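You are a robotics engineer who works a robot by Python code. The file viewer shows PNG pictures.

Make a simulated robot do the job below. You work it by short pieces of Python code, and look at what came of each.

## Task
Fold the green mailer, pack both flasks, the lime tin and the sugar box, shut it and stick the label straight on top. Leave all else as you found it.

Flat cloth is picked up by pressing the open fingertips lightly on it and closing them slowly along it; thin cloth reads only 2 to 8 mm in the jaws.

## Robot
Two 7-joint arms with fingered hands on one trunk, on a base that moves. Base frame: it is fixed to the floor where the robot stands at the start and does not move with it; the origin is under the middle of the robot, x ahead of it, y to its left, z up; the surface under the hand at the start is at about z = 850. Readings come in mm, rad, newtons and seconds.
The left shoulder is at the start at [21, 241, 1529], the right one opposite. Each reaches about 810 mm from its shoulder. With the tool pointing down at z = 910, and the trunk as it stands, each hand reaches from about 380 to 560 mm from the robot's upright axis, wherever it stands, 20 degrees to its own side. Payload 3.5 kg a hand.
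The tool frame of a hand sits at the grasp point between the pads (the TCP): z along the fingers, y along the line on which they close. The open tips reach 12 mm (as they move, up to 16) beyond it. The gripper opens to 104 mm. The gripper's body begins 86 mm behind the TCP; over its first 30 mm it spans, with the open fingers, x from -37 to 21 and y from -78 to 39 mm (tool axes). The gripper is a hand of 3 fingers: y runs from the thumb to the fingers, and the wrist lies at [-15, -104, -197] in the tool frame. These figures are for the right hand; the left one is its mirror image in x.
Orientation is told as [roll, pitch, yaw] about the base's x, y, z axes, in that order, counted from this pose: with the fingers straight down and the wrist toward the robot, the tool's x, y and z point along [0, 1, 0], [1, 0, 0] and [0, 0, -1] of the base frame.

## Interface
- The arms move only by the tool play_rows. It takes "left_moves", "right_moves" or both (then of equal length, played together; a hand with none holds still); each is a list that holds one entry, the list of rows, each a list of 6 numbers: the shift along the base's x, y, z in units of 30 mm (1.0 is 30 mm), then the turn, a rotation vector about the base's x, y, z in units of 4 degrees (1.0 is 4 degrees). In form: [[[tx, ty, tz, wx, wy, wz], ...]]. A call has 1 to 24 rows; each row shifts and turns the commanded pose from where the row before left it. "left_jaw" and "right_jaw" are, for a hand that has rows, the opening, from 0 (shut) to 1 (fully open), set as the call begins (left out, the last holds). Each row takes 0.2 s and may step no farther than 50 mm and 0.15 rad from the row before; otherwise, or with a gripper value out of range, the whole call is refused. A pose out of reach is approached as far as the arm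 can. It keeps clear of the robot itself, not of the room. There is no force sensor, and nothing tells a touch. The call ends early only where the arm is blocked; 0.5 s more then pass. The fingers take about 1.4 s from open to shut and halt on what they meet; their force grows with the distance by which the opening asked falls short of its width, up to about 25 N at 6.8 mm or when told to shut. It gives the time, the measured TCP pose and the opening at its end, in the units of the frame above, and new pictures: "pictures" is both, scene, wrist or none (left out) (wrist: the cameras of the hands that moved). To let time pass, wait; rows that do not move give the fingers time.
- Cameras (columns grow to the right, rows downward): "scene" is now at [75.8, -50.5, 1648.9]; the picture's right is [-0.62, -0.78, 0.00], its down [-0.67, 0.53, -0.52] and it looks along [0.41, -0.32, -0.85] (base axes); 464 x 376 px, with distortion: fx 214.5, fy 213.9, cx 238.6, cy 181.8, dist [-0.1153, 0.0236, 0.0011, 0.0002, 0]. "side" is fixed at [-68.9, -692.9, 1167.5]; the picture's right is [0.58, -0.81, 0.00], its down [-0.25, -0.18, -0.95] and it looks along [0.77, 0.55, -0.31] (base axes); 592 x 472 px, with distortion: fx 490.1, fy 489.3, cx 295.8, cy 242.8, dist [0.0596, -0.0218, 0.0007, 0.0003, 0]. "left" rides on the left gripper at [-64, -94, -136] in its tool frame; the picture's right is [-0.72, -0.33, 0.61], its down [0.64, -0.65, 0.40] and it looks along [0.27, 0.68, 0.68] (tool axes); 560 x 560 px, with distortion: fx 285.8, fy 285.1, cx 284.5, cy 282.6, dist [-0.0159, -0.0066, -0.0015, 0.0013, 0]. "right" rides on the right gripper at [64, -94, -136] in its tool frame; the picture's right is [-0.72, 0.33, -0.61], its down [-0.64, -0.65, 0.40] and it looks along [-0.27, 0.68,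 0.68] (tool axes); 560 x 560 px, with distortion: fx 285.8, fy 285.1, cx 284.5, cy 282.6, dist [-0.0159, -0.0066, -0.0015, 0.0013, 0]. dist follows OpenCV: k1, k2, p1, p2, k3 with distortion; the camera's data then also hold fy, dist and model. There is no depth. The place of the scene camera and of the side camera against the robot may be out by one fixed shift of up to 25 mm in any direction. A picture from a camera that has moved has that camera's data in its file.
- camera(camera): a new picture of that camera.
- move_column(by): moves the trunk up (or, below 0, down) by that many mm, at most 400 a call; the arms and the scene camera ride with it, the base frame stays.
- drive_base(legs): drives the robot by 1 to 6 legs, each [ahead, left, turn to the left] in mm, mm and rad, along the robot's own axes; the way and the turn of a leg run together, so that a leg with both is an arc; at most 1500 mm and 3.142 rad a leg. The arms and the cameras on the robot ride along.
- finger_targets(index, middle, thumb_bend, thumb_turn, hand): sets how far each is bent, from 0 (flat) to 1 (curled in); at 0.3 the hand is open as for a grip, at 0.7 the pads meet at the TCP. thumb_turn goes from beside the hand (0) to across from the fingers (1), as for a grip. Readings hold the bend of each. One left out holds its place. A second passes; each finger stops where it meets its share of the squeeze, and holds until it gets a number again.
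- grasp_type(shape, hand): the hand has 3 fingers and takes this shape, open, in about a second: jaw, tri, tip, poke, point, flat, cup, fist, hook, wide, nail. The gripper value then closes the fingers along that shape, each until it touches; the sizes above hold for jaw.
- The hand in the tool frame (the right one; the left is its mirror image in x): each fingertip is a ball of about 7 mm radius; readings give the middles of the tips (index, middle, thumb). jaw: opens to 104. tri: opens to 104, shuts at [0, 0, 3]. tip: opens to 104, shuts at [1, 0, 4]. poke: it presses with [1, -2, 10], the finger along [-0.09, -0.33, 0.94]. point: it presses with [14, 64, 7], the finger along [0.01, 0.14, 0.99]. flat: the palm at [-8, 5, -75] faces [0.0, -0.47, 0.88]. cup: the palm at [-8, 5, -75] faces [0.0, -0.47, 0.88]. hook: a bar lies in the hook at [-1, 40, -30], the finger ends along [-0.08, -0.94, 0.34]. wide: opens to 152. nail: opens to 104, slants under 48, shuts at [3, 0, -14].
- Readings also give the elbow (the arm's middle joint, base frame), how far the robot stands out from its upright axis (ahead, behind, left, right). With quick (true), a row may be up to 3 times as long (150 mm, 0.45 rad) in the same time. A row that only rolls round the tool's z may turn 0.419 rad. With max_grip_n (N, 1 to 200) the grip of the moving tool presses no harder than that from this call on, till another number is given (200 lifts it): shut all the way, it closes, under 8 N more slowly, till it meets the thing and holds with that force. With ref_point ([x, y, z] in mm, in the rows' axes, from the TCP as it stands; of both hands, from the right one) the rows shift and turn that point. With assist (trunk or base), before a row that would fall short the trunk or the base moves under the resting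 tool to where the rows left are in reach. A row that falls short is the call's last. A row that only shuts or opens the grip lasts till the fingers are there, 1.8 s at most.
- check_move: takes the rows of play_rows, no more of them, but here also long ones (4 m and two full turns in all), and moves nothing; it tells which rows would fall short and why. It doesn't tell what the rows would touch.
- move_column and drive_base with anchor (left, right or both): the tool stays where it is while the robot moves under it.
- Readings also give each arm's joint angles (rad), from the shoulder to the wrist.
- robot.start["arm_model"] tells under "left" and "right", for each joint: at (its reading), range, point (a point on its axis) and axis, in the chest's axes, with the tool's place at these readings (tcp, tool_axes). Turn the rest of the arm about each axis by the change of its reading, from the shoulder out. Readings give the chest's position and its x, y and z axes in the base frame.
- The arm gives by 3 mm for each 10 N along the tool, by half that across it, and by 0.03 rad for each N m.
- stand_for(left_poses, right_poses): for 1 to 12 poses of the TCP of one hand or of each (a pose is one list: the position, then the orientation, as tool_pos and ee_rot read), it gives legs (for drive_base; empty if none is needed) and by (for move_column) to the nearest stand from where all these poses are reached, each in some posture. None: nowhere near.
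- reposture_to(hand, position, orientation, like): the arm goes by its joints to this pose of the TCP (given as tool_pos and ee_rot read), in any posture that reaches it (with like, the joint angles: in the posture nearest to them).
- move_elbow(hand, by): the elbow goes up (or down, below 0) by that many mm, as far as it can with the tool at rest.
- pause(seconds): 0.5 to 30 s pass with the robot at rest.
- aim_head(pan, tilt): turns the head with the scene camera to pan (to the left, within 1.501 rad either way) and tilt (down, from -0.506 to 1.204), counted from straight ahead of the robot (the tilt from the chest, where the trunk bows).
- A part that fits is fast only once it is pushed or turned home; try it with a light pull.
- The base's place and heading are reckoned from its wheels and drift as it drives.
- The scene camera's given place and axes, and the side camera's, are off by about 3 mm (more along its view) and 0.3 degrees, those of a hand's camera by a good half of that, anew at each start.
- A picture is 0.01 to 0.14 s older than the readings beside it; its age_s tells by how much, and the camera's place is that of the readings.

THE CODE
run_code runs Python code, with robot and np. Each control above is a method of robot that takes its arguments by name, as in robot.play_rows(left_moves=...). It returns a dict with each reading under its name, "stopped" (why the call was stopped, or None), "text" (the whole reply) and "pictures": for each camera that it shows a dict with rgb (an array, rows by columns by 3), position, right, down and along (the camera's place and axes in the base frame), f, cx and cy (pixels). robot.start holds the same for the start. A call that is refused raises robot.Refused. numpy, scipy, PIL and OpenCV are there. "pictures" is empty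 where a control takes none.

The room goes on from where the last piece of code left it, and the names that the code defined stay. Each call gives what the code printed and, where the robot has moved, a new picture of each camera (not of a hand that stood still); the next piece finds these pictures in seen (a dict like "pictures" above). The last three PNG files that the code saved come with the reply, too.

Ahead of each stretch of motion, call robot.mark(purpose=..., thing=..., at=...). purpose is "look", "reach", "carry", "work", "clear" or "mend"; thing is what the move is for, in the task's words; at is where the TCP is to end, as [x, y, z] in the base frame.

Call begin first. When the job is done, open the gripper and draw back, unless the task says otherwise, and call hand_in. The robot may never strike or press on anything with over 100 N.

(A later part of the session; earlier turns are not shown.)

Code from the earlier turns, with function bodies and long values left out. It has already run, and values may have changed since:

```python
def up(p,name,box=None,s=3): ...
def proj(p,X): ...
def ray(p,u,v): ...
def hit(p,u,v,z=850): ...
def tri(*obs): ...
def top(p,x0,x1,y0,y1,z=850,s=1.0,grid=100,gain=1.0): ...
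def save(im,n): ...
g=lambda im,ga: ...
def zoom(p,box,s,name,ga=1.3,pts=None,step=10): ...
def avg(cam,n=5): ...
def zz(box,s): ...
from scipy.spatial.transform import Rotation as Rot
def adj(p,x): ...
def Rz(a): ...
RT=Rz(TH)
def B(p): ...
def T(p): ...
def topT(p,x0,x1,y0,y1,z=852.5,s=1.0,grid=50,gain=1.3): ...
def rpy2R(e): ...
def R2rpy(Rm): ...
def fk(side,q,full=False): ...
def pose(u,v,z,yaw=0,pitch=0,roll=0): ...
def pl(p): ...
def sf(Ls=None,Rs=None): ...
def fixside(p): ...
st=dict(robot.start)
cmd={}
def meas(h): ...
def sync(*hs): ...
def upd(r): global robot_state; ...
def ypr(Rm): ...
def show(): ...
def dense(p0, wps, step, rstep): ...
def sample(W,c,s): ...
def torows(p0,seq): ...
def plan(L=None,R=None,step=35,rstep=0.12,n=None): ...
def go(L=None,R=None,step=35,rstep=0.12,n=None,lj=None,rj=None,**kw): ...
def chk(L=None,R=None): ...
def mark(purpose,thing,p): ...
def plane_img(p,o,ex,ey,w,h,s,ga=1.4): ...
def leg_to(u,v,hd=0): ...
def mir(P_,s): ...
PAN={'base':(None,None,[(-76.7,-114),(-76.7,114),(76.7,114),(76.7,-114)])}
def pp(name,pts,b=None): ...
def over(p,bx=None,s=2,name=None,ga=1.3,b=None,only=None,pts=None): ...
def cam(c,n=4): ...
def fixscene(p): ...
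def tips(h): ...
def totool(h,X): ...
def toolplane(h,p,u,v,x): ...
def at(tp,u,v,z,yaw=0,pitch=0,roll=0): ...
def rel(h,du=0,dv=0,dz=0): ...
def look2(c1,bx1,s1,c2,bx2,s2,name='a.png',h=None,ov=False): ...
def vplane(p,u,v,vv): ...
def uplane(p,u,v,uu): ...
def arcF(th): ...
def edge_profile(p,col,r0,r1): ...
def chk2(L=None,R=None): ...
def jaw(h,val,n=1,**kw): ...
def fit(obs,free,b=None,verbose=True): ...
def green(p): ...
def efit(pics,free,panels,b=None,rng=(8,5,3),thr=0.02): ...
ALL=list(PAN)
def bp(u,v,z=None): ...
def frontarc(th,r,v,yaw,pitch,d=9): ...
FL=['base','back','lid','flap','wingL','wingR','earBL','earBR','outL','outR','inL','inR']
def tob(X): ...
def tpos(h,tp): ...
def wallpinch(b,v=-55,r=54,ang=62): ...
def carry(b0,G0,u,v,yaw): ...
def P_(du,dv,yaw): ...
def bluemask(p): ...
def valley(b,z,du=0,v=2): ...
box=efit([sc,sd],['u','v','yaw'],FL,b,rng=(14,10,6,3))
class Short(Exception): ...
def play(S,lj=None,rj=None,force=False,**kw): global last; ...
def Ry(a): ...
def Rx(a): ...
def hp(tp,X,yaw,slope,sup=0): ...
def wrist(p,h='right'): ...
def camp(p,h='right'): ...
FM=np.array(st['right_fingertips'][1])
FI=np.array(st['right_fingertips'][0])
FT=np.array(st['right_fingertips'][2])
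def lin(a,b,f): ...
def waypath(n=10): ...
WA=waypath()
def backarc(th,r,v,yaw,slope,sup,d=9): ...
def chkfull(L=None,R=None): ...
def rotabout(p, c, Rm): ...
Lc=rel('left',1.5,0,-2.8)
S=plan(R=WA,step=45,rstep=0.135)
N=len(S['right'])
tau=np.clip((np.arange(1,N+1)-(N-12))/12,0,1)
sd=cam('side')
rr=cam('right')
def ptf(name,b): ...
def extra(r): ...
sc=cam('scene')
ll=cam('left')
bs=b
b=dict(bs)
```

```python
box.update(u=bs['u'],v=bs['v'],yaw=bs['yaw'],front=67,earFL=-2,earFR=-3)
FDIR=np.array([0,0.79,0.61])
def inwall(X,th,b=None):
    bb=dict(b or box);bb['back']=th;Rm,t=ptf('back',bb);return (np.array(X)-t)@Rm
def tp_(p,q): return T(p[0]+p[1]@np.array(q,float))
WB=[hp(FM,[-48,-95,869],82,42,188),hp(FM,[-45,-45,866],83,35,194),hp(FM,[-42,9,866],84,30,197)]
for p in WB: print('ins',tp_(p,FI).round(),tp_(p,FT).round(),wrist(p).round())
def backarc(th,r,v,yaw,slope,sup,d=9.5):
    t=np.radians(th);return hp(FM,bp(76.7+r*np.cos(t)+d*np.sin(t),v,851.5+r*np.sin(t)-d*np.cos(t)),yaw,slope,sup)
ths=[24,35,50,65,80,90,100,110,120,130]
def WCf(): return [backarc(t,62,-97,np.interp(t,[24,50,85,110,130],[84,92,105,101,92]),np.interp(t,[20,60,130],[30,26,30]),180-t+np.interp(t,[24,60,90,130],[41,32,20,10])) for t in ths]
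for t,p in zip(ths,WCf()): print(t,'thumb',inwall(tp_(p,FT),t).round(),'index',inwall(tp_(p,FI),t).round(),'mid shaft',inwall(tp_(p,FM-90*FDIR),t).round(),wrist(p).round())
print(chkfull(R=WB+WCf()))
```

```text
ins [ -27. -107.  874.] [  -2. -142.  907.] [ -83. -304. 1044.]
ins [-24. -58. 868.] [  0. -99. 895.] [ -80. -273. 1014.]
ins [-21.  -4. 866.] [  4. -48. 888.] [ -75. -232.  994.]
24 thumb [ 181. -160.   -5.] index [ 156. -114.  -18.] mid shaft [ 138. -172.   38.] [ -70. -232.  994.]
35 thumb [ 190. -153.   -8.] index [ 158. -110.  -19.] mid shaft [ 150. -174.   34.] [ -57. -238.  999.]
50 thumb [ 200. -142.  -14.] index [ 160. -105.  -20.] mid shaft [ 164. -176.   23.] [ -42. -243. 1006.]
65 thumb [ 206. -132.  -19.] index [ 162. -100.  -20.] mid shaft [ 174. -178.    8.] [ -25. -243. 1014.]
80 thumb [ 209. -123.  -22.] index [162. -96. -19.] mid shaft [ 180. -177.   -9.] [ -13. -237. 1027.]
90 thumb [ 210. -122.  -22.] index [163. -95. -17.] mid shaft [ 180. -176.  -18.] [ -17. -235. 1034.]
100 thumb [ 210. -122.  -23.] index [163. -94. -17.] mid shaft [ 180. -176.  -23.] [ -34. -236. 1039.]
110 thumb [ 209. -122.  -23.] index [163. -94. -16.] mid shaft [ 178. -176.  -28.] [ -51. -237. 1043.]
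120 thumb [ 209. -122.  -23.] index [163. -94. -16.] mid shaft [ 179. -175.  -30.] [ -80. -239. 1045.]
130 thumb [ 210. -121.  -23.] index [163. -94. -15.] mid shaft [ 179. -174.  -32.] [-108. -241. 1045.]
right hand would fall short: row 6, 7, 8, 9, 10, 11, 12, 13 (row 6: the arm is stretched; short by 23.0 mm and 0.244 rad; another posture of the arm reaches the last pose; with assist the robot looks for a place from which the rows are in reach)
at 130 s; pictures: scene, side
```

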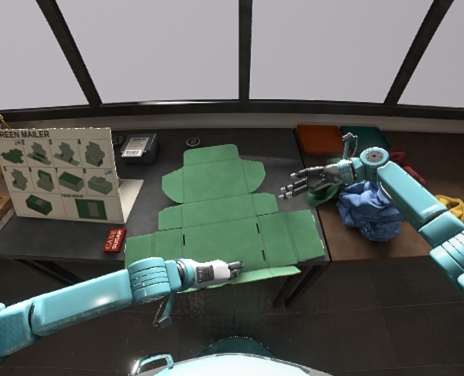

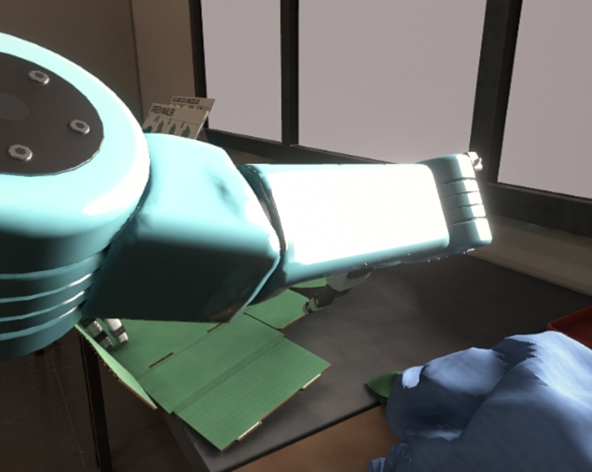

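```python
import inspect
print(box,bs)
show()
```

```text
{'u': np.float64(-187.86740107205324), 'v': np.float64(83.5646045601741), 'yaw': np.float64(9.035014365373975), 'z': 852.5, 'front': 67, 'back': 0.0, 'lid': 0.0, 'flap': 0.0, 'earFL': -2, 'earBL': 0.0, 'outL': 0.0, 'rollL': 0.0, 'inL': 0.0, 'wingL': 0.0, 'earFR': -3, 'earBR': 0.0, 'outR': 0.0, 'rollR': 0.0, 'inR': 0.0, 'wingR': 0.0} {'u': np.float64(-187.86740107205324), 'v': np.float64(83.5646045601741), 'yaw': np.float64(9.035014365373975), 'z': 852.5, 'front': 62, 'back': np.float64(-3.9542770178398303), 'lid': np.float64(1.0360377017237443), 'flap': 0.0, 'earFL': -4, 'earBL': 0.0, 'outL': 0.0, 'rollL': 0.0, 'inL': 0.0, 'wingL': 0.0, 'earFR': -4, 'earBR': 0.0, 'outR': np.float64(0.16866524754961768), 'rollR': 0.0, 'inR': 0.0, 'wingR': 0.0, 'tilt': np.float64(12.486473219958702)}
left T [-262.8   95.8  855.5] ypr [-79.6  -4.4  19.8] err [-1.4  0.7  3.8] 0.8 w 99.4 jaw [0.34, 0.3, 0.14, 0.97] 
    tips [[-257.7, 43.8, 852.3], [-240.4, 40.3, 860.2], [-274.6, 158.1, 851.6]] elbow [-448.  456. 1065.] q [0.426, 0.67, -1.178, 2.059, 0.377, -0.789, -0.208]
right T [ -47.5  -93.4 1013.4] ypr [ 58.2  78.  150.2] err [0.4 0.5 0.3] 0.4 w 0.0 flat [0.0, 0.0, 0.7, 0.0] 
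    tips [[-25.7, -101.3, 914.7], [-47.5, -93.9, 905.3], [-3.0, -131.5, 953.9]] elbow [-353. -340. 1128.] q [0.855, 0.579, -0.773, 1.014, 2.011, -1.251, 1.491]
t 129.4 chest [-571.9   50.6 1299.7] out [615.0, 240.0, 476.0, 463.0]
at 130 s; pictures: none, as the robot has not moved
```

```python
ps={c:cam(c,3) for c in('scene','side')}
for c in('left','right'): ps[c]=robot.camera(camera=c)['pictures'][c]
from PIL import Image
def up(p,s): 
    im=Image.fromarray(np.clip(p['rgb'],0,255).astype(np.uint8));return im.resize((int(im.width*s),int(im.height*s)),Image.BICUBIC)
a=up(ps['scene'],2.2);a.save('a.png');up(ps['side'],1.8).save('b.png')
c=Image.new('RGB',(1120,560));c.paste(up(ps['left'],1),(0,0));c.paste(up(ps['right'],1),(560,0));c.save('c.png')
print(PAN)
```

```text
{'base': (None, None, [(-76.7, -114), (-76.7, 114), (76.7, 114), (76.7, -114)]), 'front': ('base', ((-76.7, 0), (0, 1)), [(-76.7, -112), (-76.7, 112), (-156.5, 112.5), (-156.5, 13), (-149, 9), (-146, 0), (-149, -9), (-156.5, -13), (-156.5, -112.5)]), 'back': ('base', ((76.7, 0), (0, -1)), [(76.7, -112), (76.7, 112), (157, 112), (157, -112)]), 'lid': ('back', ((157, 0), (0, -1)), [(157, -105), (157, 105), (307, 105), (307, -105)]), 'flap': ('lid', ((307, 0), (0, -1)), [(307, -100), (307, 100), (366, 100), (378, 95), (383, 83), (383, -83), (378, -95), (366, -100)]), 'earFL': ('front', ((0, 112), (1, 0)), [(-80, 112), (-80, 181), (-83, 184), (-139, 184), (-152, 159), (-154, 112)]), 'earBL': ('back', ((0, 112), (1, 0)), [(80, 112), (80, 181), (83, 184), (139.5, 184), (152, 159), (154.5, 112)]), 'outL': ('base', ((0, 114), (1, 0)), [(-78, 114), (78, 114), (78, 196), (-78, 196)]), 'rollL': ('outL', ((0, 195.5), (1, 0)), [(-74, 195.5), (74, 195.5), (74, 202), (-74, 202)]), 'inL': ('rollL', ((0, 202), (1, 0)),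 [(-74, 202), (74, 202), (71, 281.5), (54, 281.5), (52, 284.5), (28, 284.5), (26, 281.5), (-26, 281.5), (-28, 284.5), (-52, 284.5), (-54, 281.5), (-71, 281.5)]), 'wingL': ('lid', ((0, 105), (1, 0)), [(159, 105), (163, 122), (175, 140), (196, 159), (222, 176), (276, 176), (300, 105)]), 'earFR': ('front', ((0, -112), (-1, 0)), [(-80, -112), (-80, -181), (-83, -184), (-139, -184), (-152, -159), (-154, -112)]), 'earBR': ('back', ((0, -112), (-1, 0)), [(80, -112), (80, -181), (83, -184), (139.5, -184), (152, -159), (154.5, -112)]), 'outR': ('base', ((0, -114), (-1, 0)), [(-78, -114), (78, -114), (78, -196), (-78, -196)]), 'rollR': ('outR', ((0, -195.5), (-1, 0)), [(-74, -195.5), (74, -195.5), (74, -202), (-74, -202)]), 'inR': ('rollR', ((0, -202), (-1, 0)), [(-74, -202), (74, -202), (71, -281.5), (54, -281.5), (52, -284.5), (28, -284.5), (26, -281.5), (-26, -281.5), (-28, -284.5), (-52, -284.5), (-54, -281.5), (-71, -281.5)]), 'wingR': ('lid', ((0, -105), (-1, 0)), [(159, -105), (163, -122), (175, -140), (196, -159), (222, -176), (276, -176), (300, -105)])}
at 130 s; pictures: a.png, b.png, c.png
```

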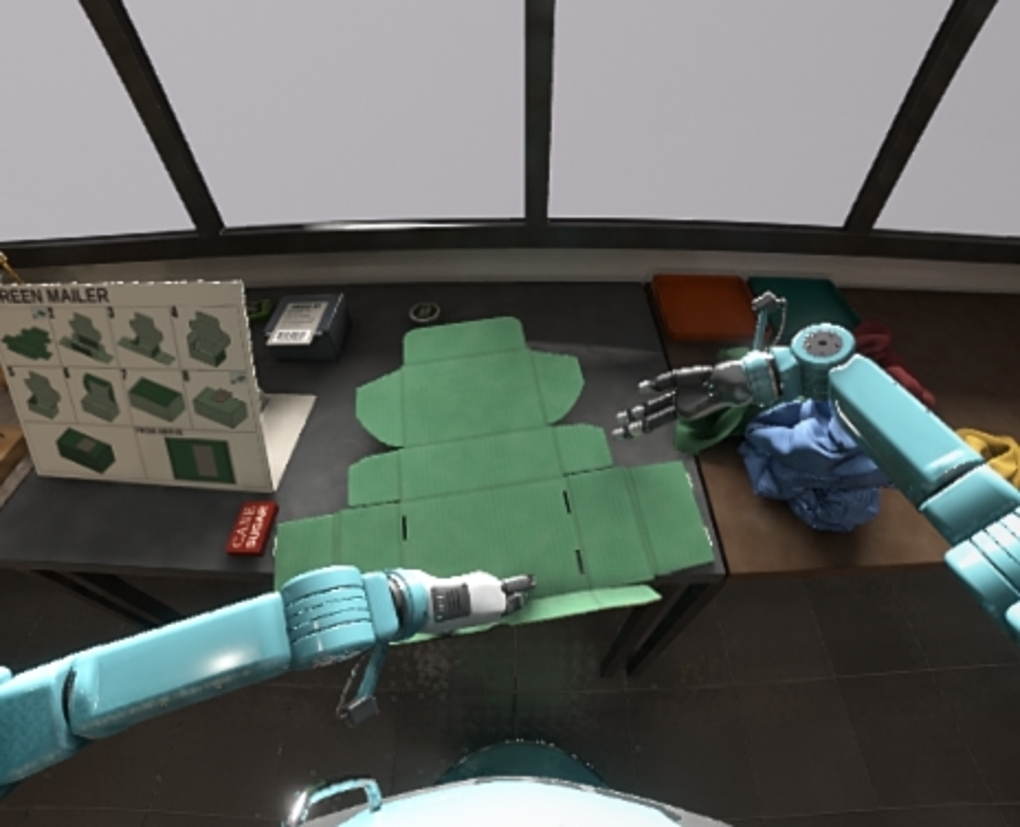

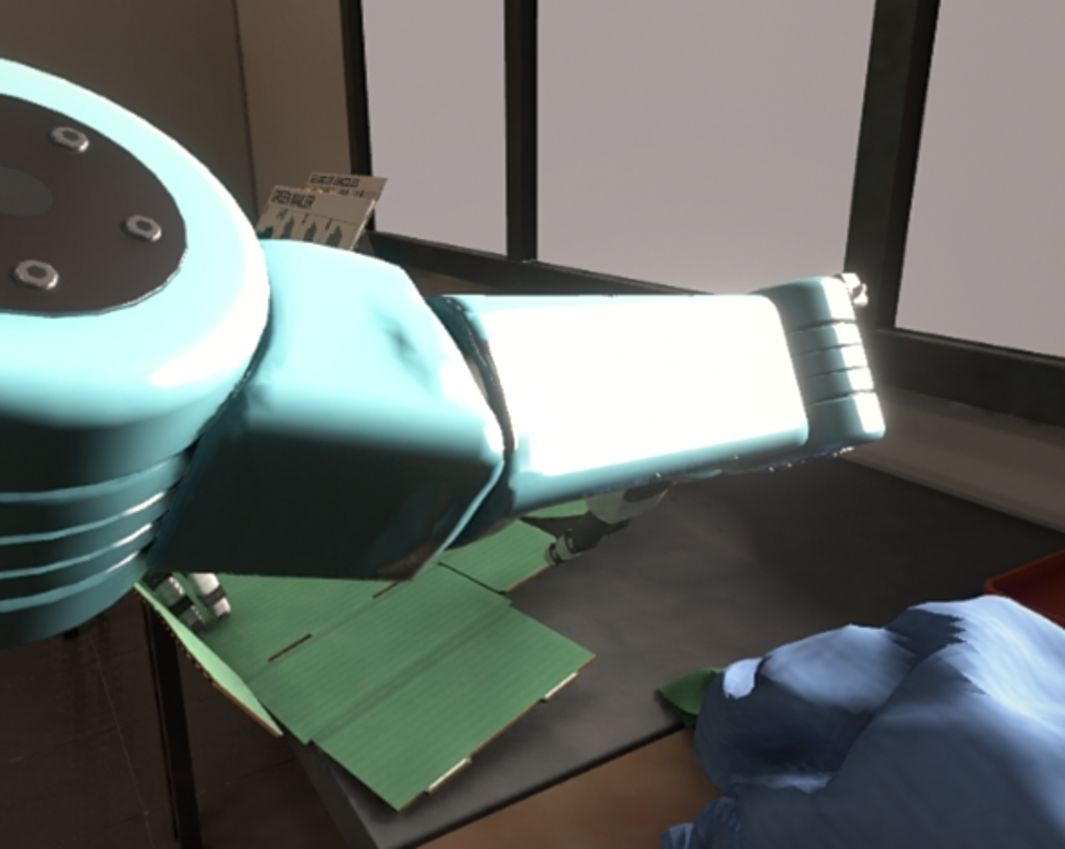

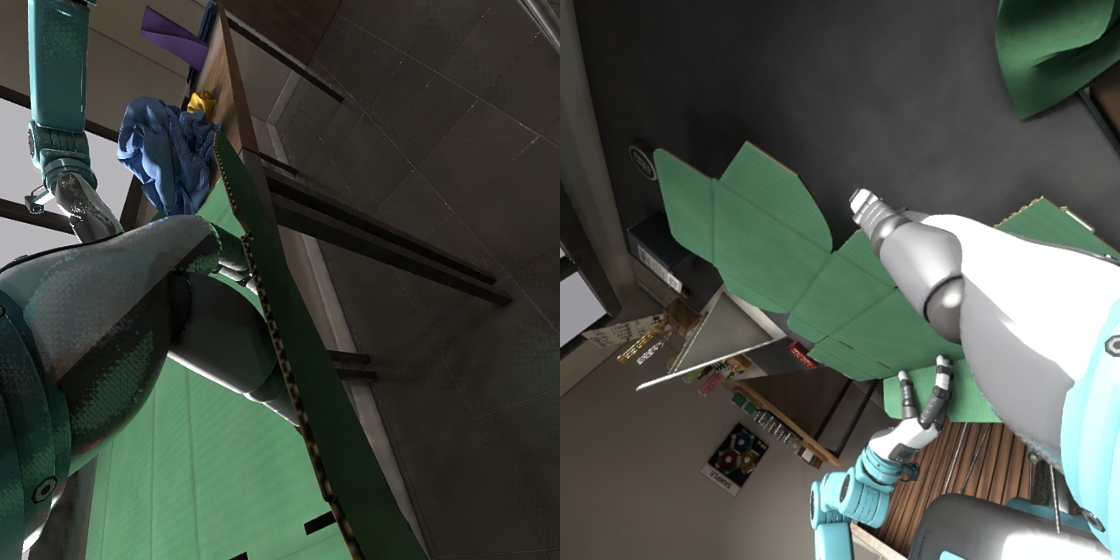

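```python
mark('reach','back wall of the green mailer',WB[-1])
print(chkfull(R=WB))
go(R=WB,step=22)
show()
```

```text
every row is in reach
left T [-261.9   98.3  852.5] ypr [-79.7  -4.2  19.7] err [-0.5  3.1  0.8] 0.7 w 96.1 jaw [0.36, 0.3, 0.33, 0.97] 
    tips [[-256.6, 47.0, 849.2], [-239.5, 42.6, 857.0], [-272.2, 155.6, 846.3]] elbow [-451.  459. 1067.] q [0.426, 0.67, -1.18, 2.056, 0.379, -0.791, -0.209]
right T [-11.1 -17.5 965.5] ypr [ 107.8   64.3 -144.9] err [-0.5  2.   0.1] 0.3 w 0.0 flat [0.0, 0.0, 0.7, 0.0] 
    tips [[-21.1, -2.2, 865.8], [-40.7, 11.6, 865.3], [3.5, -45.3, 888.1]] elbow [-332. -256. 1102.] q [0.836, 0.274, -0.707, 0.646, 2.098, -1.166, 1.595]
t 131.6 chest [-572.    50.9 1299.7] out [632.0, 240.0, 477.0, 374.0]
at 132 s; pictures: scene, right, left, side
```

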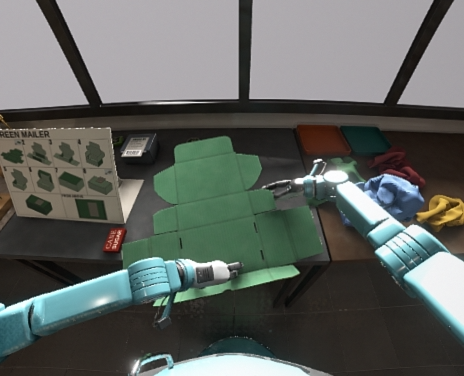

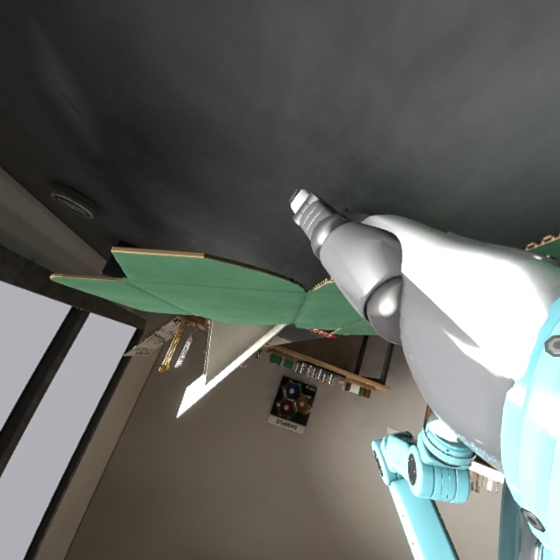

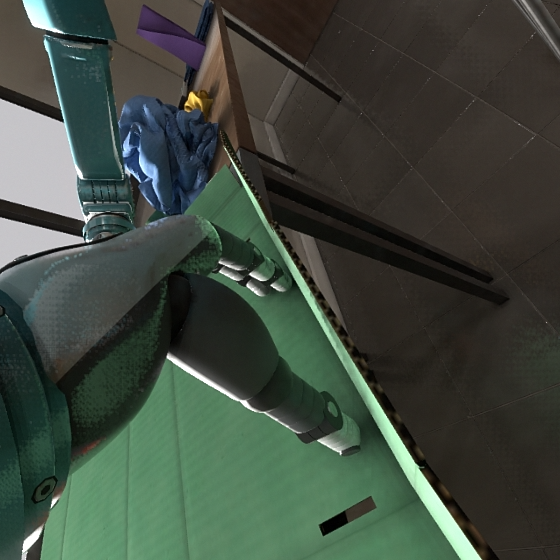

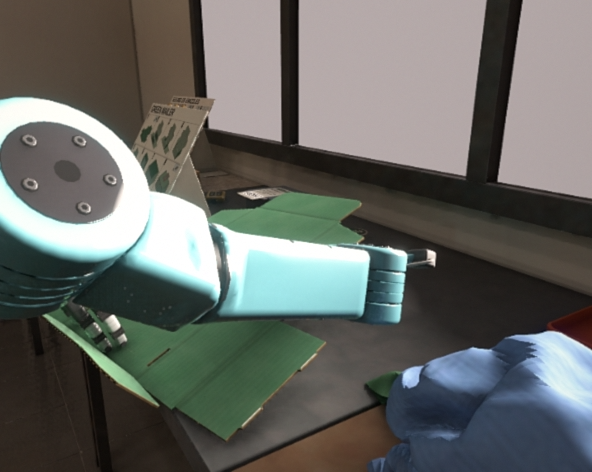

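```python
ps={c:cam(c,3) for c in('scene','side')}
print(FL)
b2=efit([ps['scene'],ps['side']],['u','v','yaw','tilt'],FL,bs,rng=(14,10,6,4))
b2=efit([ps['scene'],ps['side']],['u','v','yaw','tilt','back','earBR','front','lid'],ALL,b2,rng=(6,4,3))
over(ps['scene'],(100,110,360,320),4,'a.png',b=b2,pts=np.vstack([tips('left'),tips('right')]))
over(ps['side'],(0,150,460,460),2.4,'b.png',b=b2,pts=np.vstack([tips('left'),tips('right')]));None
```

```text
['base', 'back', 'lid', 'flap', 'wingL', 'wingR', 'earBL', 'earBR', 'outL', 'outR', 'inL', 'inR']
{'u': np.float64(-195.6), 'v': np.float64(93.1), 'yaw': np.float64(12.3), 'tilt': np.float64(10.9)} n [140, 146] med 1.54
{'u': np.float64(-192.6), 'v': np.float64(89.6), 'yaw': np.float64(11.9), 'tilt': np.float64(19.0), 'back': np.float64(0.1), 'earBR': np.float64(-14.7), 'front': np.float64(66.2), 'lid': np.float64(-23.7)} n [212, 228] med 0.73
at 134 s; pictures: a.png, b.png
```

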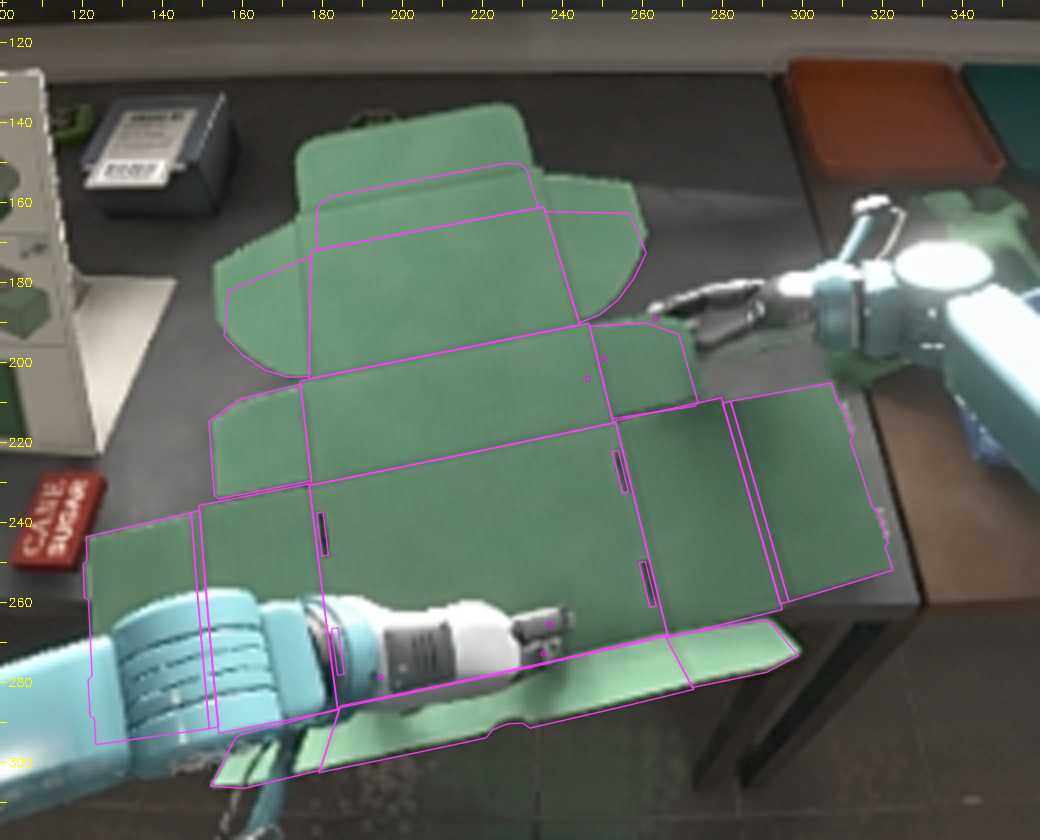

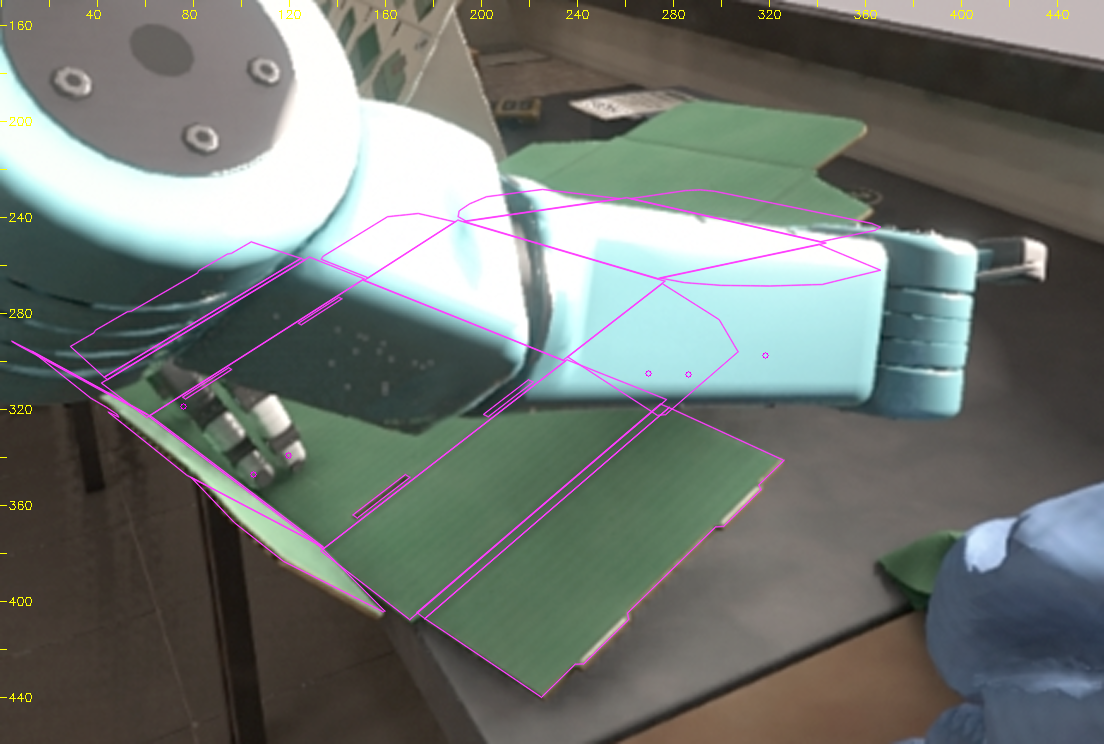

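```python
b2['lid']=0;b2['earBR']=0
b2=efit([ps['scene'],ps['side']],['u','v','yaw','tilt','back','earBR','front','lid'],ALL,b2,rng=(6,4,3))
box.update(u=b2['u'],v=b2['v'],yaw=b2['yaw'])
q=bp(-5,-18)
H0=pose(q[0],q[1],862,-90+box['yaw'],0,6)
print([T(tp_(H0,t)).round(1) if False else None for t in []])
W=[pose(-250,92,880,-79,-2,14),pose(q[0]-10,q[1]+3,886,-78,0,8),H0]
print(chkfull(L=W))
mark('work','base of the green mailer',H0)
go(L=W,step=18)
show()
```

```text
{'u': np.float64(-192.6), 'v': np.float64(89.8), 'yaw': np.float64(11.8), 'tilt': np.float64(19.4), 'back': np.float64(0.7), 'earBR': np.float64(12.3), 'front': np.float64(66.8), 'lid': np.float64(-5.1)} n [282, 249] med 0.7
[]
every row is in reach
left T [-195.1   72.2  866.5] ypr [-78.8  -1.1   6.2] err [-1.3  1.   4.5] 1.3 w 97.5 jaw [0.31, 0.3, 0.33, 0.97] 
    tips [[-190.2, 15.5, 864.1], [-173.4, 16.0, 864.8], [-206.8, 129.5, 863.5]] elbow [-373.  411. 1081.] q [0.71, 0.496, -1.166, 1.728, 0.915, -0.909, -0.391]
right T [-10.  -16.9 965.8] ypr [ 107.7   64.3 -144.8] err [0.6 2.7 0.4] 0.3 w 0.0 flat [0.0, 0.0, 0.7, 0.0] 
    tips [[-20.0, -1.5, 866.1], [-38.9, 11.7, 863.0], [4.5, -44.7, 888.4]] elbow [-333. -257. 1100.] q [0.833, 0.278, -0.707, 0.651, 2.096, -1.161, 1.599]
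t 137.6 chest [-572.2   51.1 1299.8] out [631.0, 240.0, 432.0, 374.0]
at 138 s; pictures: scene, left, side
```

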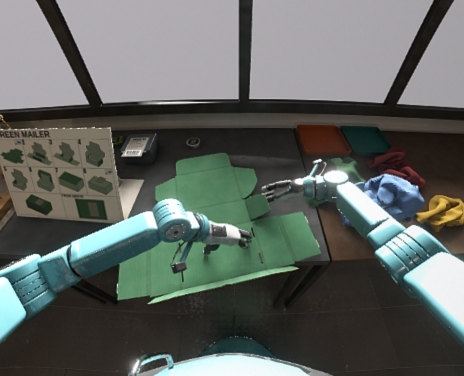

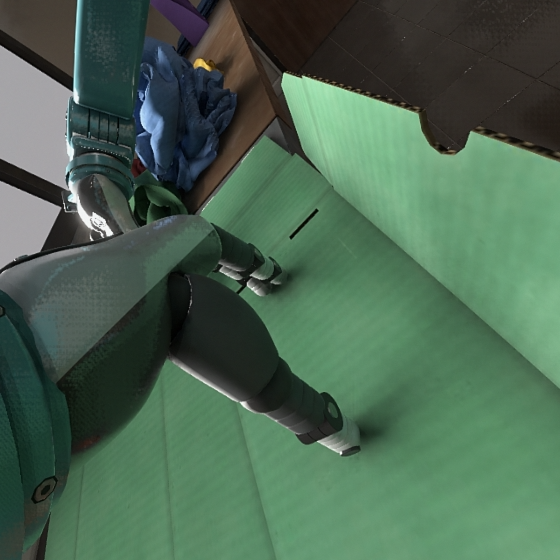

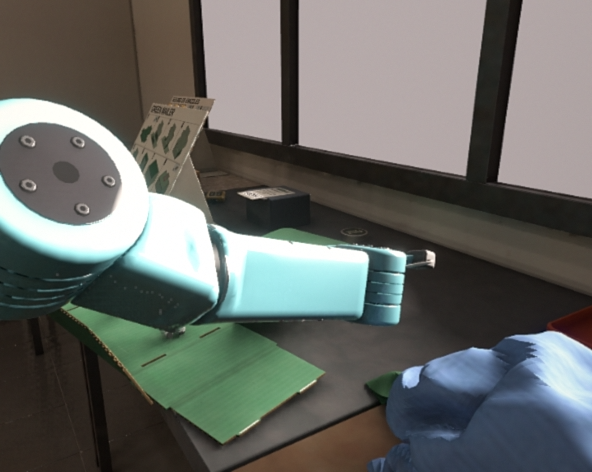

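```python
ps={c:cam(c,3) for c in('scene','side')}
b2=dict(box);b2.update(tilt=4,back=15,earBR=20,lid=-5)
b2=efit([ps['scene'],ps['side']],['u','v','yaw','tilt'],['base','outL','outR','inL','inR','front','earFL','earFR'],b2,rng=(14,10,6,4))
b2=efit([ps['scene'],ps['side']],['u','v','yaw','tilt','back','earBR','front','lid'],ALL,b2,rng=(10,6,4,3))
over(ps['scene'],(100,110,360,320),4,'a.png',b=b2,pts=np.vstack([tips('left'),tips('right')]))
over(ps['side'],(0,150,460,460),2.4,'b.png',b=b2,pts=np.vstack([tips('left'),tips('right')]));None
```

```text
{'u': np.float64(-202.5), 'v': np.float64(92.9), 'yaw': np.float64(13.2), 'tilt': np.float64(4.6)} n [231, 169] med 0.82
{'u': np.float64(-202.6), 'v': np.float64(92.1), 'yaw': np.float64(13.1), 'tilt': np.float64(4.9), 'back': np.float64(-15.3), 'earBR': np.float64(17.2), 'front': np.float64(67.8), 'lid': np.float64(34.9)} n [313, 227] med 0.63
at 138 s; pictures: a.png, b.png
```

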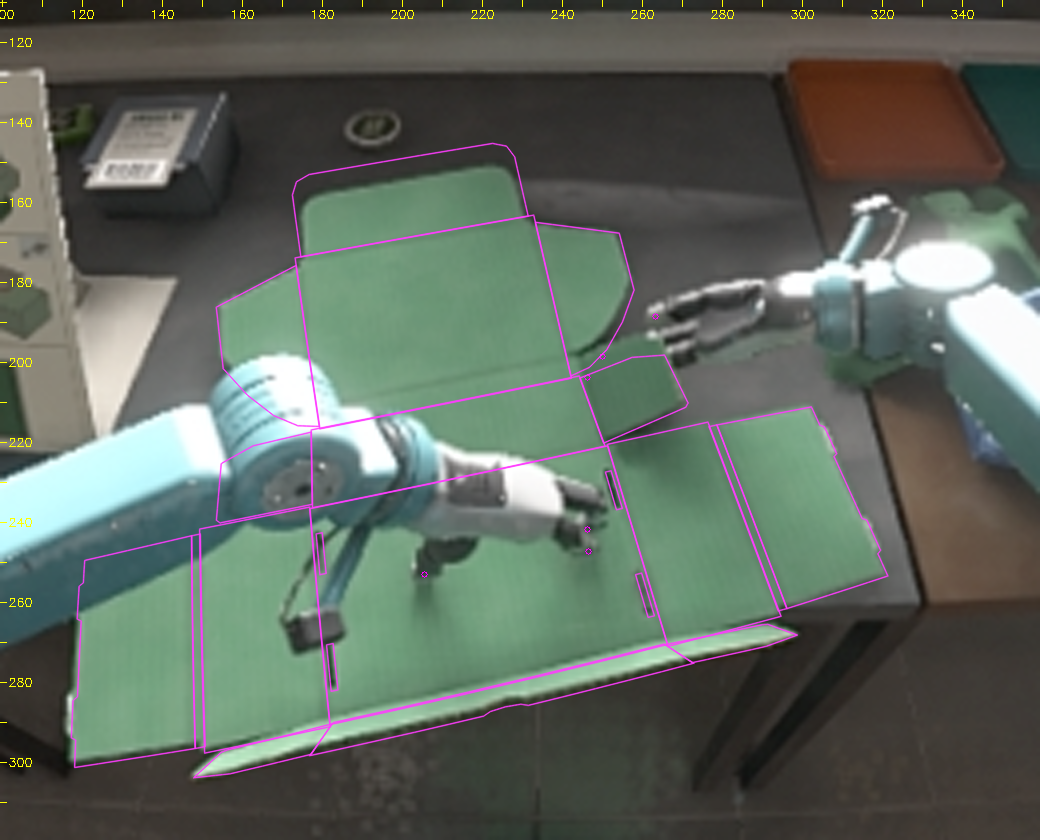

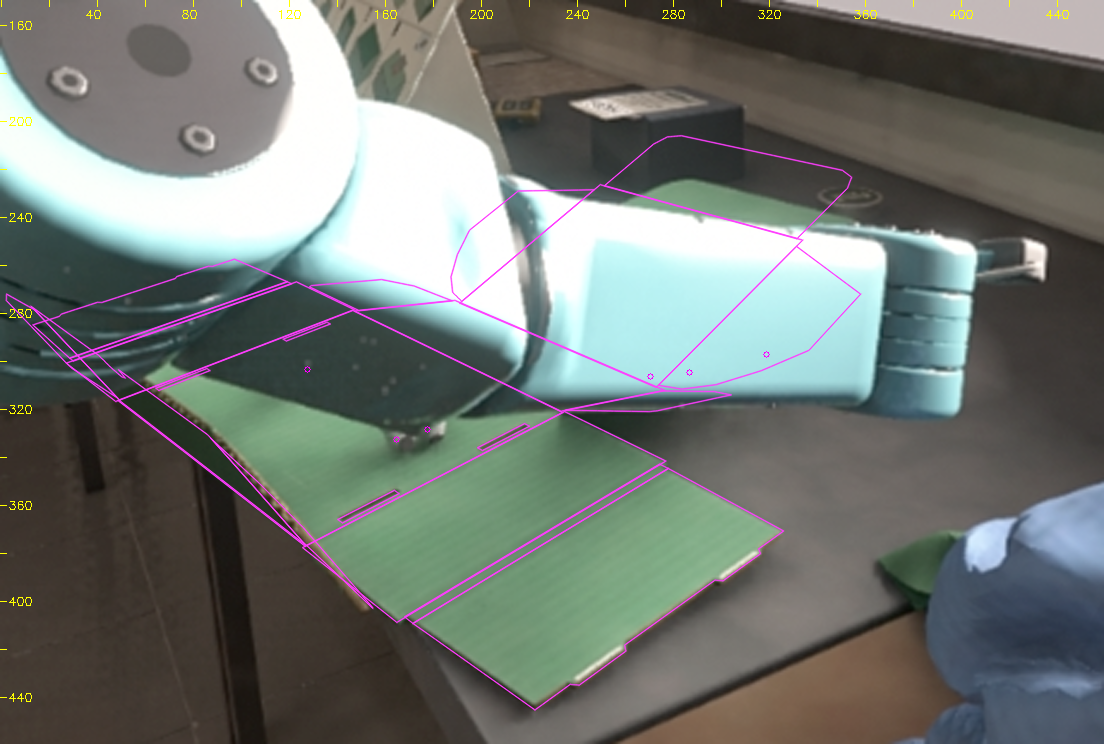

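```python
b2.update(back=6,lid=0,earBR=35)
b2=efit([ps['scene'],ps['side']],['u','v','yaw','tilt','back','earBR','front','lid'],ALL,b2,rng=(6,4,3))
box.update(u=b2['u'],v=b2['v'],yaw=b2['yaw'])
print(ths)
WC=WCf()
sh=np.array([-572,51-241,1300.])
for t,p in zip(ths,WC):
    w=wrist(p,'right');print(t,'wrist',np.round(w),'d',round(np.linalg.norm(w-sh)),round(np.linalg.norm(w-sh-[65,0,0])),'thumb',np.round(tp_(p,FT)),'idx',np.round(tp_(p,FI)),'mid',np.round(tp_(p,FM)),'cam',np.round(camp(p,'right')))
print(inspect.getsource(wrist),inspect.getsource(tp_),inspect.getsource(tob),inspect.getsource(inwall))
print(st.keys())
```

```text
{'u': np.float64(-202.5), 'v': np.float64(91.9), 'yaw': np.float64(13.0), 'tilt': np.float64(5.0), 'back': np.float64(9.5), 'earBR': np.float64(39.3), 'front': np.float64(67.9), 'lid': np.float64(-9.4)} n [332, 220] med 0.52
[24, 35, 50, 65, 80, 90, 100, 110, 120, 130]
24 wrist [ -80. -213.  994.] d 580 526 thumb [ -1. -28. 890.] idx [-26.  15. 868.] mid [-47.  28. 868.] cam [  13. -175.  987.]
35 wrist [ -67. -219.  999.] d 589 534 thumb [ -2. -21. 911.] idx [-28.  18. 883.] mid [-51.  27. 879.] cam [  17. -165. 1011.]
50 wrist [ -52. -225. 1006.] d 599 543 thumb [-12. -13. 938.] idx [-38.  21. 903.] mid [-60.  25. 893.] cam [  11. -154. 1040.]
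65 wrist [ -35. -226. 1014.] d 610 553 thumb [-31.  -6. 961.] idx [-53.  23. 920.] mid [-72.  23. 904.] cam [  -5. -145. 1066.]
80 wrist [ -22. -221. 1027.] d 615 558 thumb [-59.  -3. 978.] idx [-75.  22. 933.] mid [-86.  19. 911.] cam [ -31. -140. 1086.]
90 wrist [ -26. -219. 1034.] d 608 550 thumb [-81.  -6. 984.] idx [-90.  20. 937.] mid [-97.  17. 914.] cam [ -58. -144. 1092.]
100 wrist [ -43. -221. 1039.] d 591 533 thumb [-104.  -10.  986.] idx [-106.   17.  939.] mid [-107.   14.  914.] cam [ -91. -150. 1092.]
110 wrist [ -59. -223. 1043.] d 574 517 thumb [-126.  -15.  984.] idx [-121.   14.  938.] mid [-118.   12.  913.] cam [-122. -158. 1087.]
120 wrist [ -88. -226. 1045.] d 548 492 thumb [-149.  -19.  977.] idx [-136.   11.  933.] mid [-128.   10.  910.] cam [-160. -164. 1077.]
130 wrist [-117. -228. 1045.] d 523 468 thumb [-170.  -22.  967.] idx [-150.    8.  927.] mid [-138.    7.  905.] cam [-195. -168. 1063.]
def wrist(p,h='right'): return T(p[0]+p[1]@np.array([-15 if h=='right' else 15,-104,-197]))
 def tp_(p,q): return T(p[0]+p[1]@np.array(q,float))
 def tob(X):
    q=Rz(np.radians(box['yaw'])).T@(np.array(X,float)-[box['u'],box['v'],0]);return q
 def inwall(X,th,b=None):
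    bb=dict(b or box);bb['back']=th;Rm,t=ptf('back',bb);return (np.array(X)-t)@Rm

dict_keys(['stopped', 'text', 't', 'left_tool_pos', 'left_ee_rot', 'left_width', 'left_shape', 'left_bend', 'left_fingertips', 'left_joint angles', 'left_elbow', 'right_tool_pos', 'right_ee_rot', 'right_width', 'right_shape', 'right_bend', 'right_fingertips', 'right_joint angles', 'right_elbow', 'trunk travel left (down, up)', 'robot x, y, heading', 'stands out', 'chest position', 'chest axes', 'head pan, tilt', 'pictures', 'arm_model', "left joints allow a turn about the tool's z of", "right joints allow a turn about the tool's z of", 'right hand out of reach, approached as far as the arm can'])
at 138 s; pictures: none, as the robot has not moved
```

```python
mark('work','back wall of the green mailer',cmd['right'])
r=upd(robot.drive_base(legs=[leg_to(-535,52)],anchor='both'));print(r['stopped']);sync()
show()
def WCf(ths=ths): return [backarc(t,62,-95,box['yaw']-9+np.interp(t,[24,50,85,110,130],[84,92,105,101,96]),np.interp(t,[20,60,130],[30,26,30]),180-t+np.interp(t,[24,60,90,110,130],[41,32,20,24,33])) for t in ths]
WC=WCf()
q=bp(-3,-18);H1=pose(*T(meas('left')[0])[:2],853.5,-79,0,6)
print(chkfull(L=[H1]*len(WC),R=WC))
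```

```text
None
left T [-194.7   71.8  866.6] ypr [-78.7  -1.1   6.6] err [0. 0. 0.] 0.0 w 97.9 jaw [0.31, 0.29, 0.33, 0.97] 
    tips [[-189.6, 15.1, 864.1], [-171.0, 15.0, 865.5], [-206.5, 129.2, 863.6]] elbow [-347.  429. 1066.] q [0.599, 0.545, -1.19, 1.934, 0.724, -0.949, -0.236]
right T [-11.1 -18.3 966.5] ypr [ 107.4   64.3 -144.9] err [0. 0. 0.] 0.0 w 0.0 flat [0.0, 0.0, 0.7, 0.0] 
    tips [[-20.9, -2.8, 866.8], [-41.8, 11.0, 866.7], [3.4, -46.1, 889.1]] elbow [-330. -311. 1074.] q [0.602, 0.49, -0.744, 1.155, 2.117, -0.976, 1.749]
t 140.2 chest [-511.4   53.3 1298.3] out [568.0, 240.0, 442.0, 441.0]
every row is in reach
at 140 s; pictures: scene, side
```

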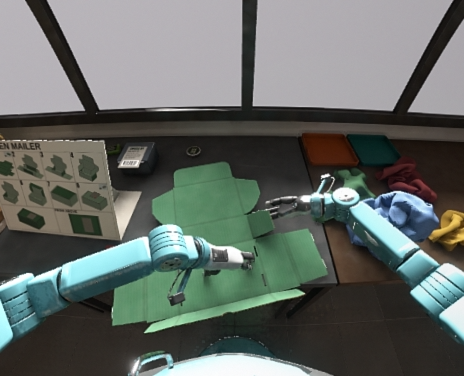

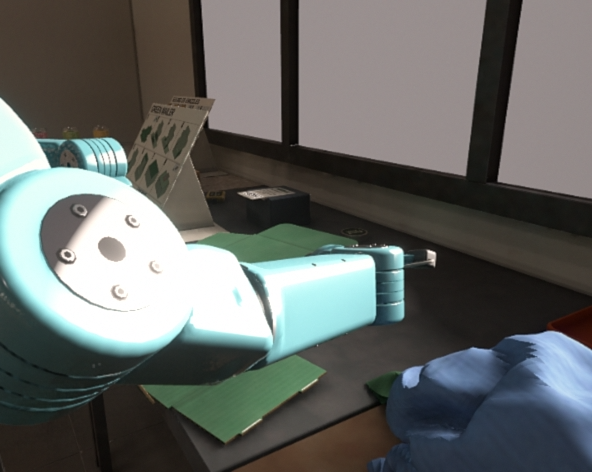

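```python
go(L=H1,R=WC[0],n=3)
go(R=WC[1:4],step=12,rstep=0.09)
show()
ps={c:cam(c,3) for c in('scene','side')}
b2=dict(box);b2.update(tilt=0,back=65,earBR=20,lid=-8)
b2=efit([ps['scene'],ps['side']],['u','v','yaw','tilt'],['base','outL','outR','inL','inR','front','earFL','earFR'],b2,rng=(10,6,4))
b2=efit([ps['scene'],ps['side']],['u','v','yaw','tilt','back','earBR','front','lid'],ALL,b2,rng=(8,6,4,3))
over(ps['scene'],(90,110,360,350),4,'a.png',b=b2,pts=np.vstack([tips('left'),tips('right')]))
over(ps['side'],(0,50,460,460),2.2,'b.png',b=b2,pts=np.vstack([tips('left'),tips('right')]));None
```

```text
left T [-193.6   68.6  862.5] ypr [-79.   -1.4   6.4] err [ 1.1 -3.2  9. ] 1.5 w 94.8 jaw [0.3, 0.29, 0.35, 0.97] 
    tips [[-187.5, 9.2, 860.0], [-170.6, 11.0, 860.7], [-205.2, 125.7, 859.7]] elbow [-346.  425. 1069.] q [0.599, 0.538, -1.194, 1.911, 0.735, -0.932, -0.253]
right T [-98.7 -17.  996.1] ypr [ 63.8  53.2 119.3] err [ 3.4 -2.7 -3.9] 1.3 w 96.3 flat [0.0, 0.0, 0.32, 0.0] 
    tips [[-49.1, 20.8, 916.3], [-66.6, 21.4, 899.5], [-26.3, -4.3, 959.4]] elbow [-278. -273. 1098.] q [0.806, 0.351, -0.747, 0.827, 2.03, -1.602, 0.754]
t 146.6 chest [-512.3   52.8 1299.3] out [568.0, 240.0, 440.0, 398.0]
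{'u': np.float64(-212.0), 'v': np.float64(97.6), 'yaw': np.float64(17.6), 'tilt': np.float64(1.2)} n [173, 207] med 0.92
{'u': np.float64(-211.2), 'v': np.float64(94.4), 'yaw': np.float64(17.7), 'tilt': np.float64(1.5), 'back': np.float64(44.0), 'earBR': np.float64(24.9), 'front': np.float64(68.1), 'lid': np.float64(9.5)} n [280, 226] med 0.53
at 147 s; pictures: scene, right, left, side, a.png, b.png
```

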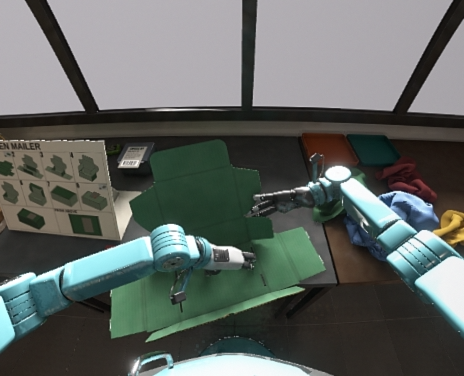

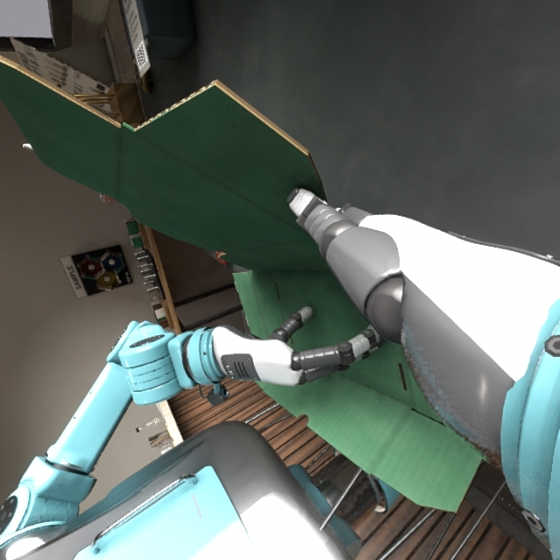

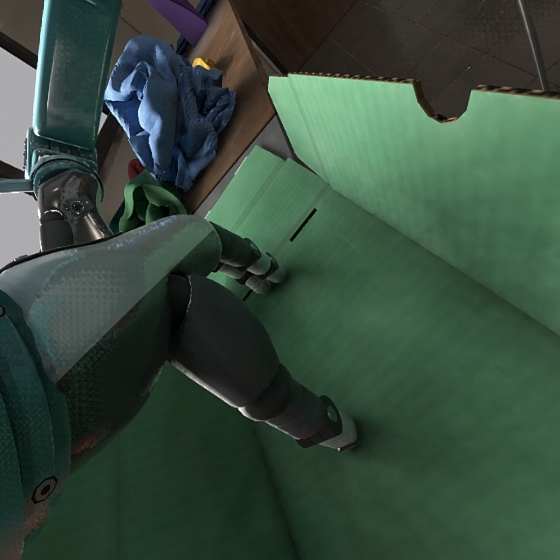

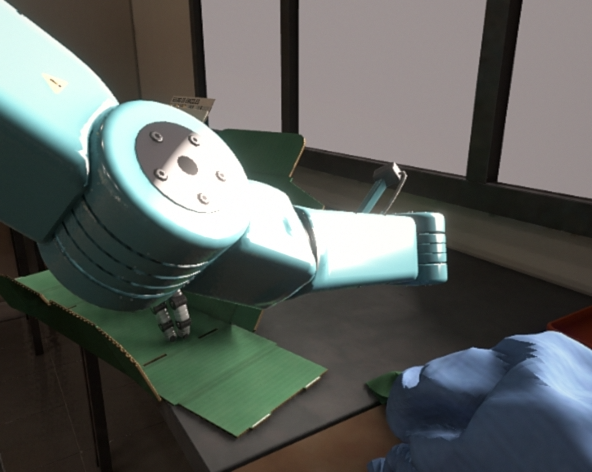

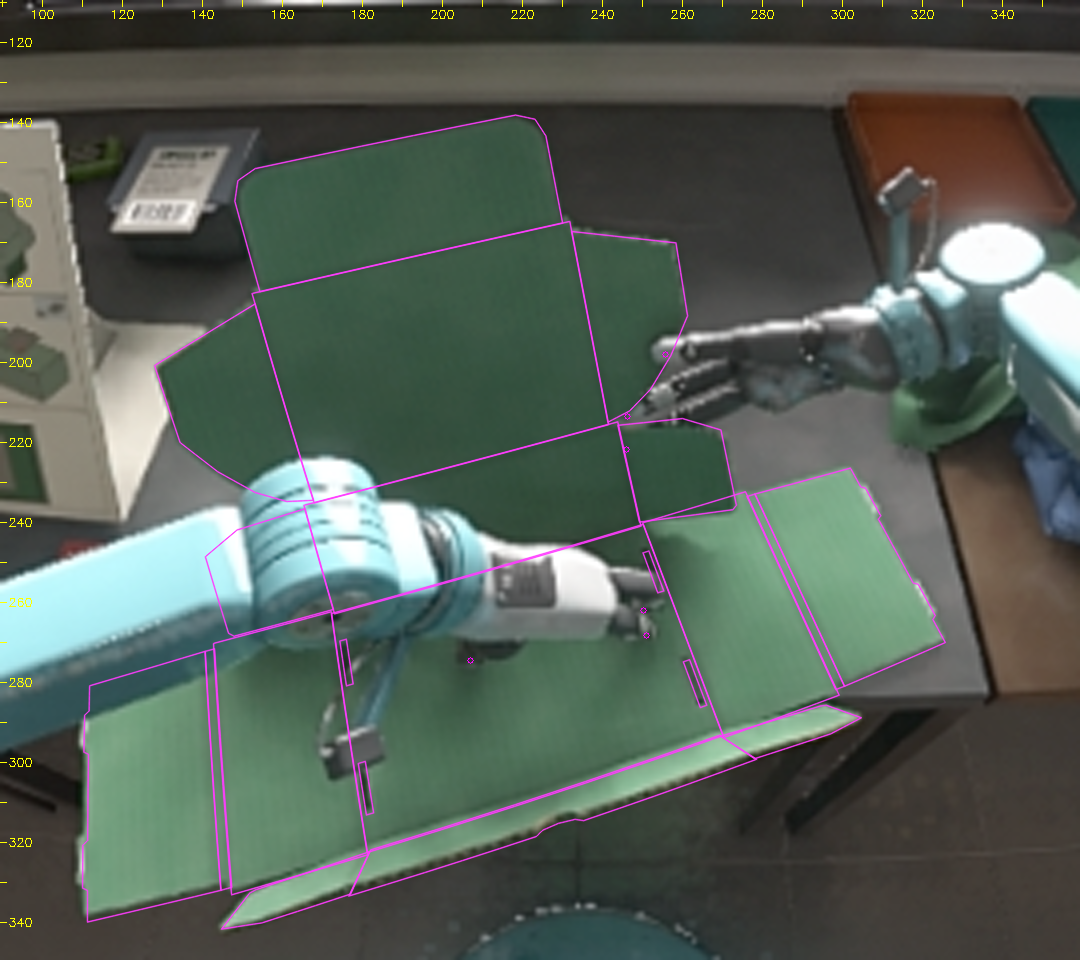

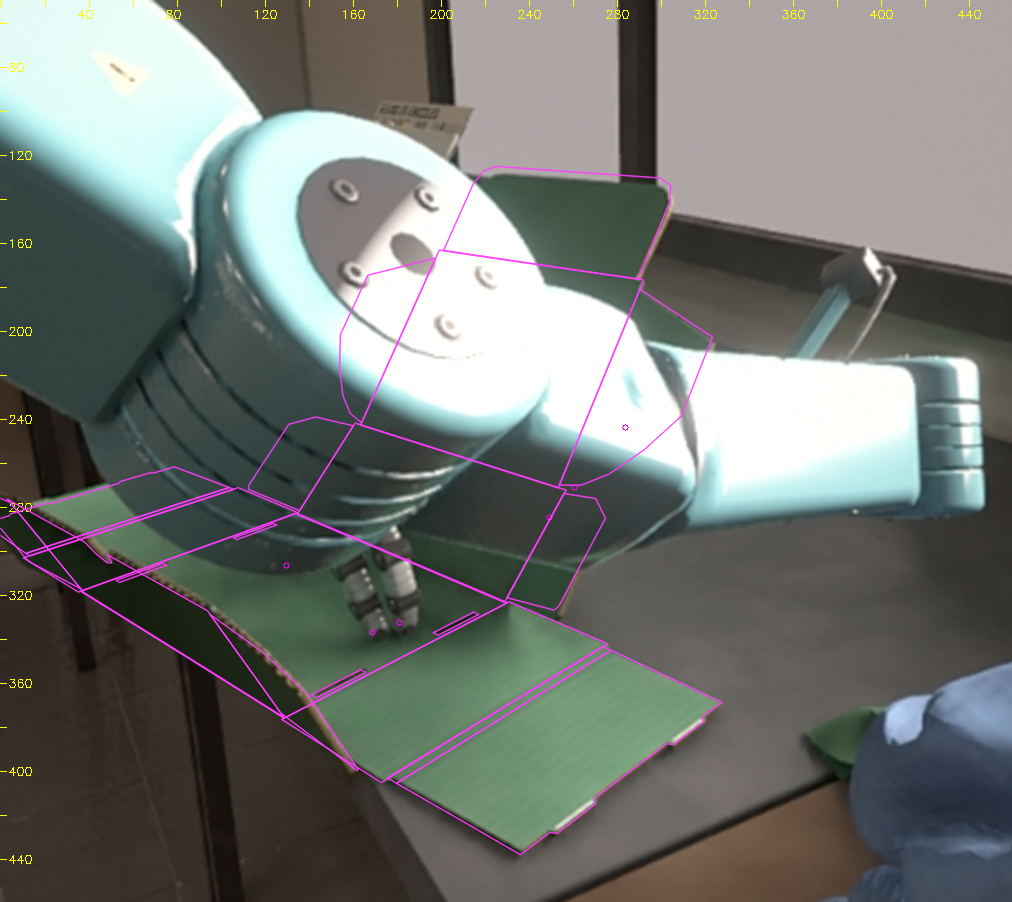

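```python
box.update(u=b2['u'],v=b2['v'],yaw=b2['yaw'],back=44,lid=9.5,earBR=25,front=67)
pr=robot.camera(camera='right')['pictures']['right']
b3=efit([ps['scene'],ps['side'],pr],['u','v','yaw','tilt','back','earBR','lid','wingR'],ALL,b2,rng=(6,4,3))
over(pr,(0,0,560,560),2,'a.png',ga=1.8,b=b3,pts=tips('right'))
for nm in('back','lid','wingR','earBR'):
    Rm,t=ptf(nm,b3);print(nm,np.round((tips('right')-t)@Rm,1).tolist())
zoom(ps['scene'],(220,170,320,250),10,'b.png',1.6,pts=B(tips('right')));None
```

```text
{'u': np.float64(-211.4), 'v': np.float64(94.5), 'yaw': np.float64(17.7), 'tilt': np.float64(1.3), 'back': np.float64(54.3), 'earBR': np.float64(22.7), 'lid': np.float64(-4.7), 'wingR': np.float64(-4.5)} n [275, 229, 182] med 0.7
back [[159.1, -120.1, -11.8], [136.0, -114.0, -7.7], [202.4, -151.2, 0.7]]
lid [[160.0, -120.1, -11.6], [136.6, -114.0, -9.4], [202.1, -151.2, 4.4]]
wingR [[160.0, -120.9, -10.4], [136.6, -114.7, -8.7], [202.1, -150.6, 8.0]]
earBR [[159.1, -115.3, -14.1], [136.0, -111.3, -8.0], [202.4, -148.8, -14.5]]
at 149 s; pictures: a.png, b.png
```

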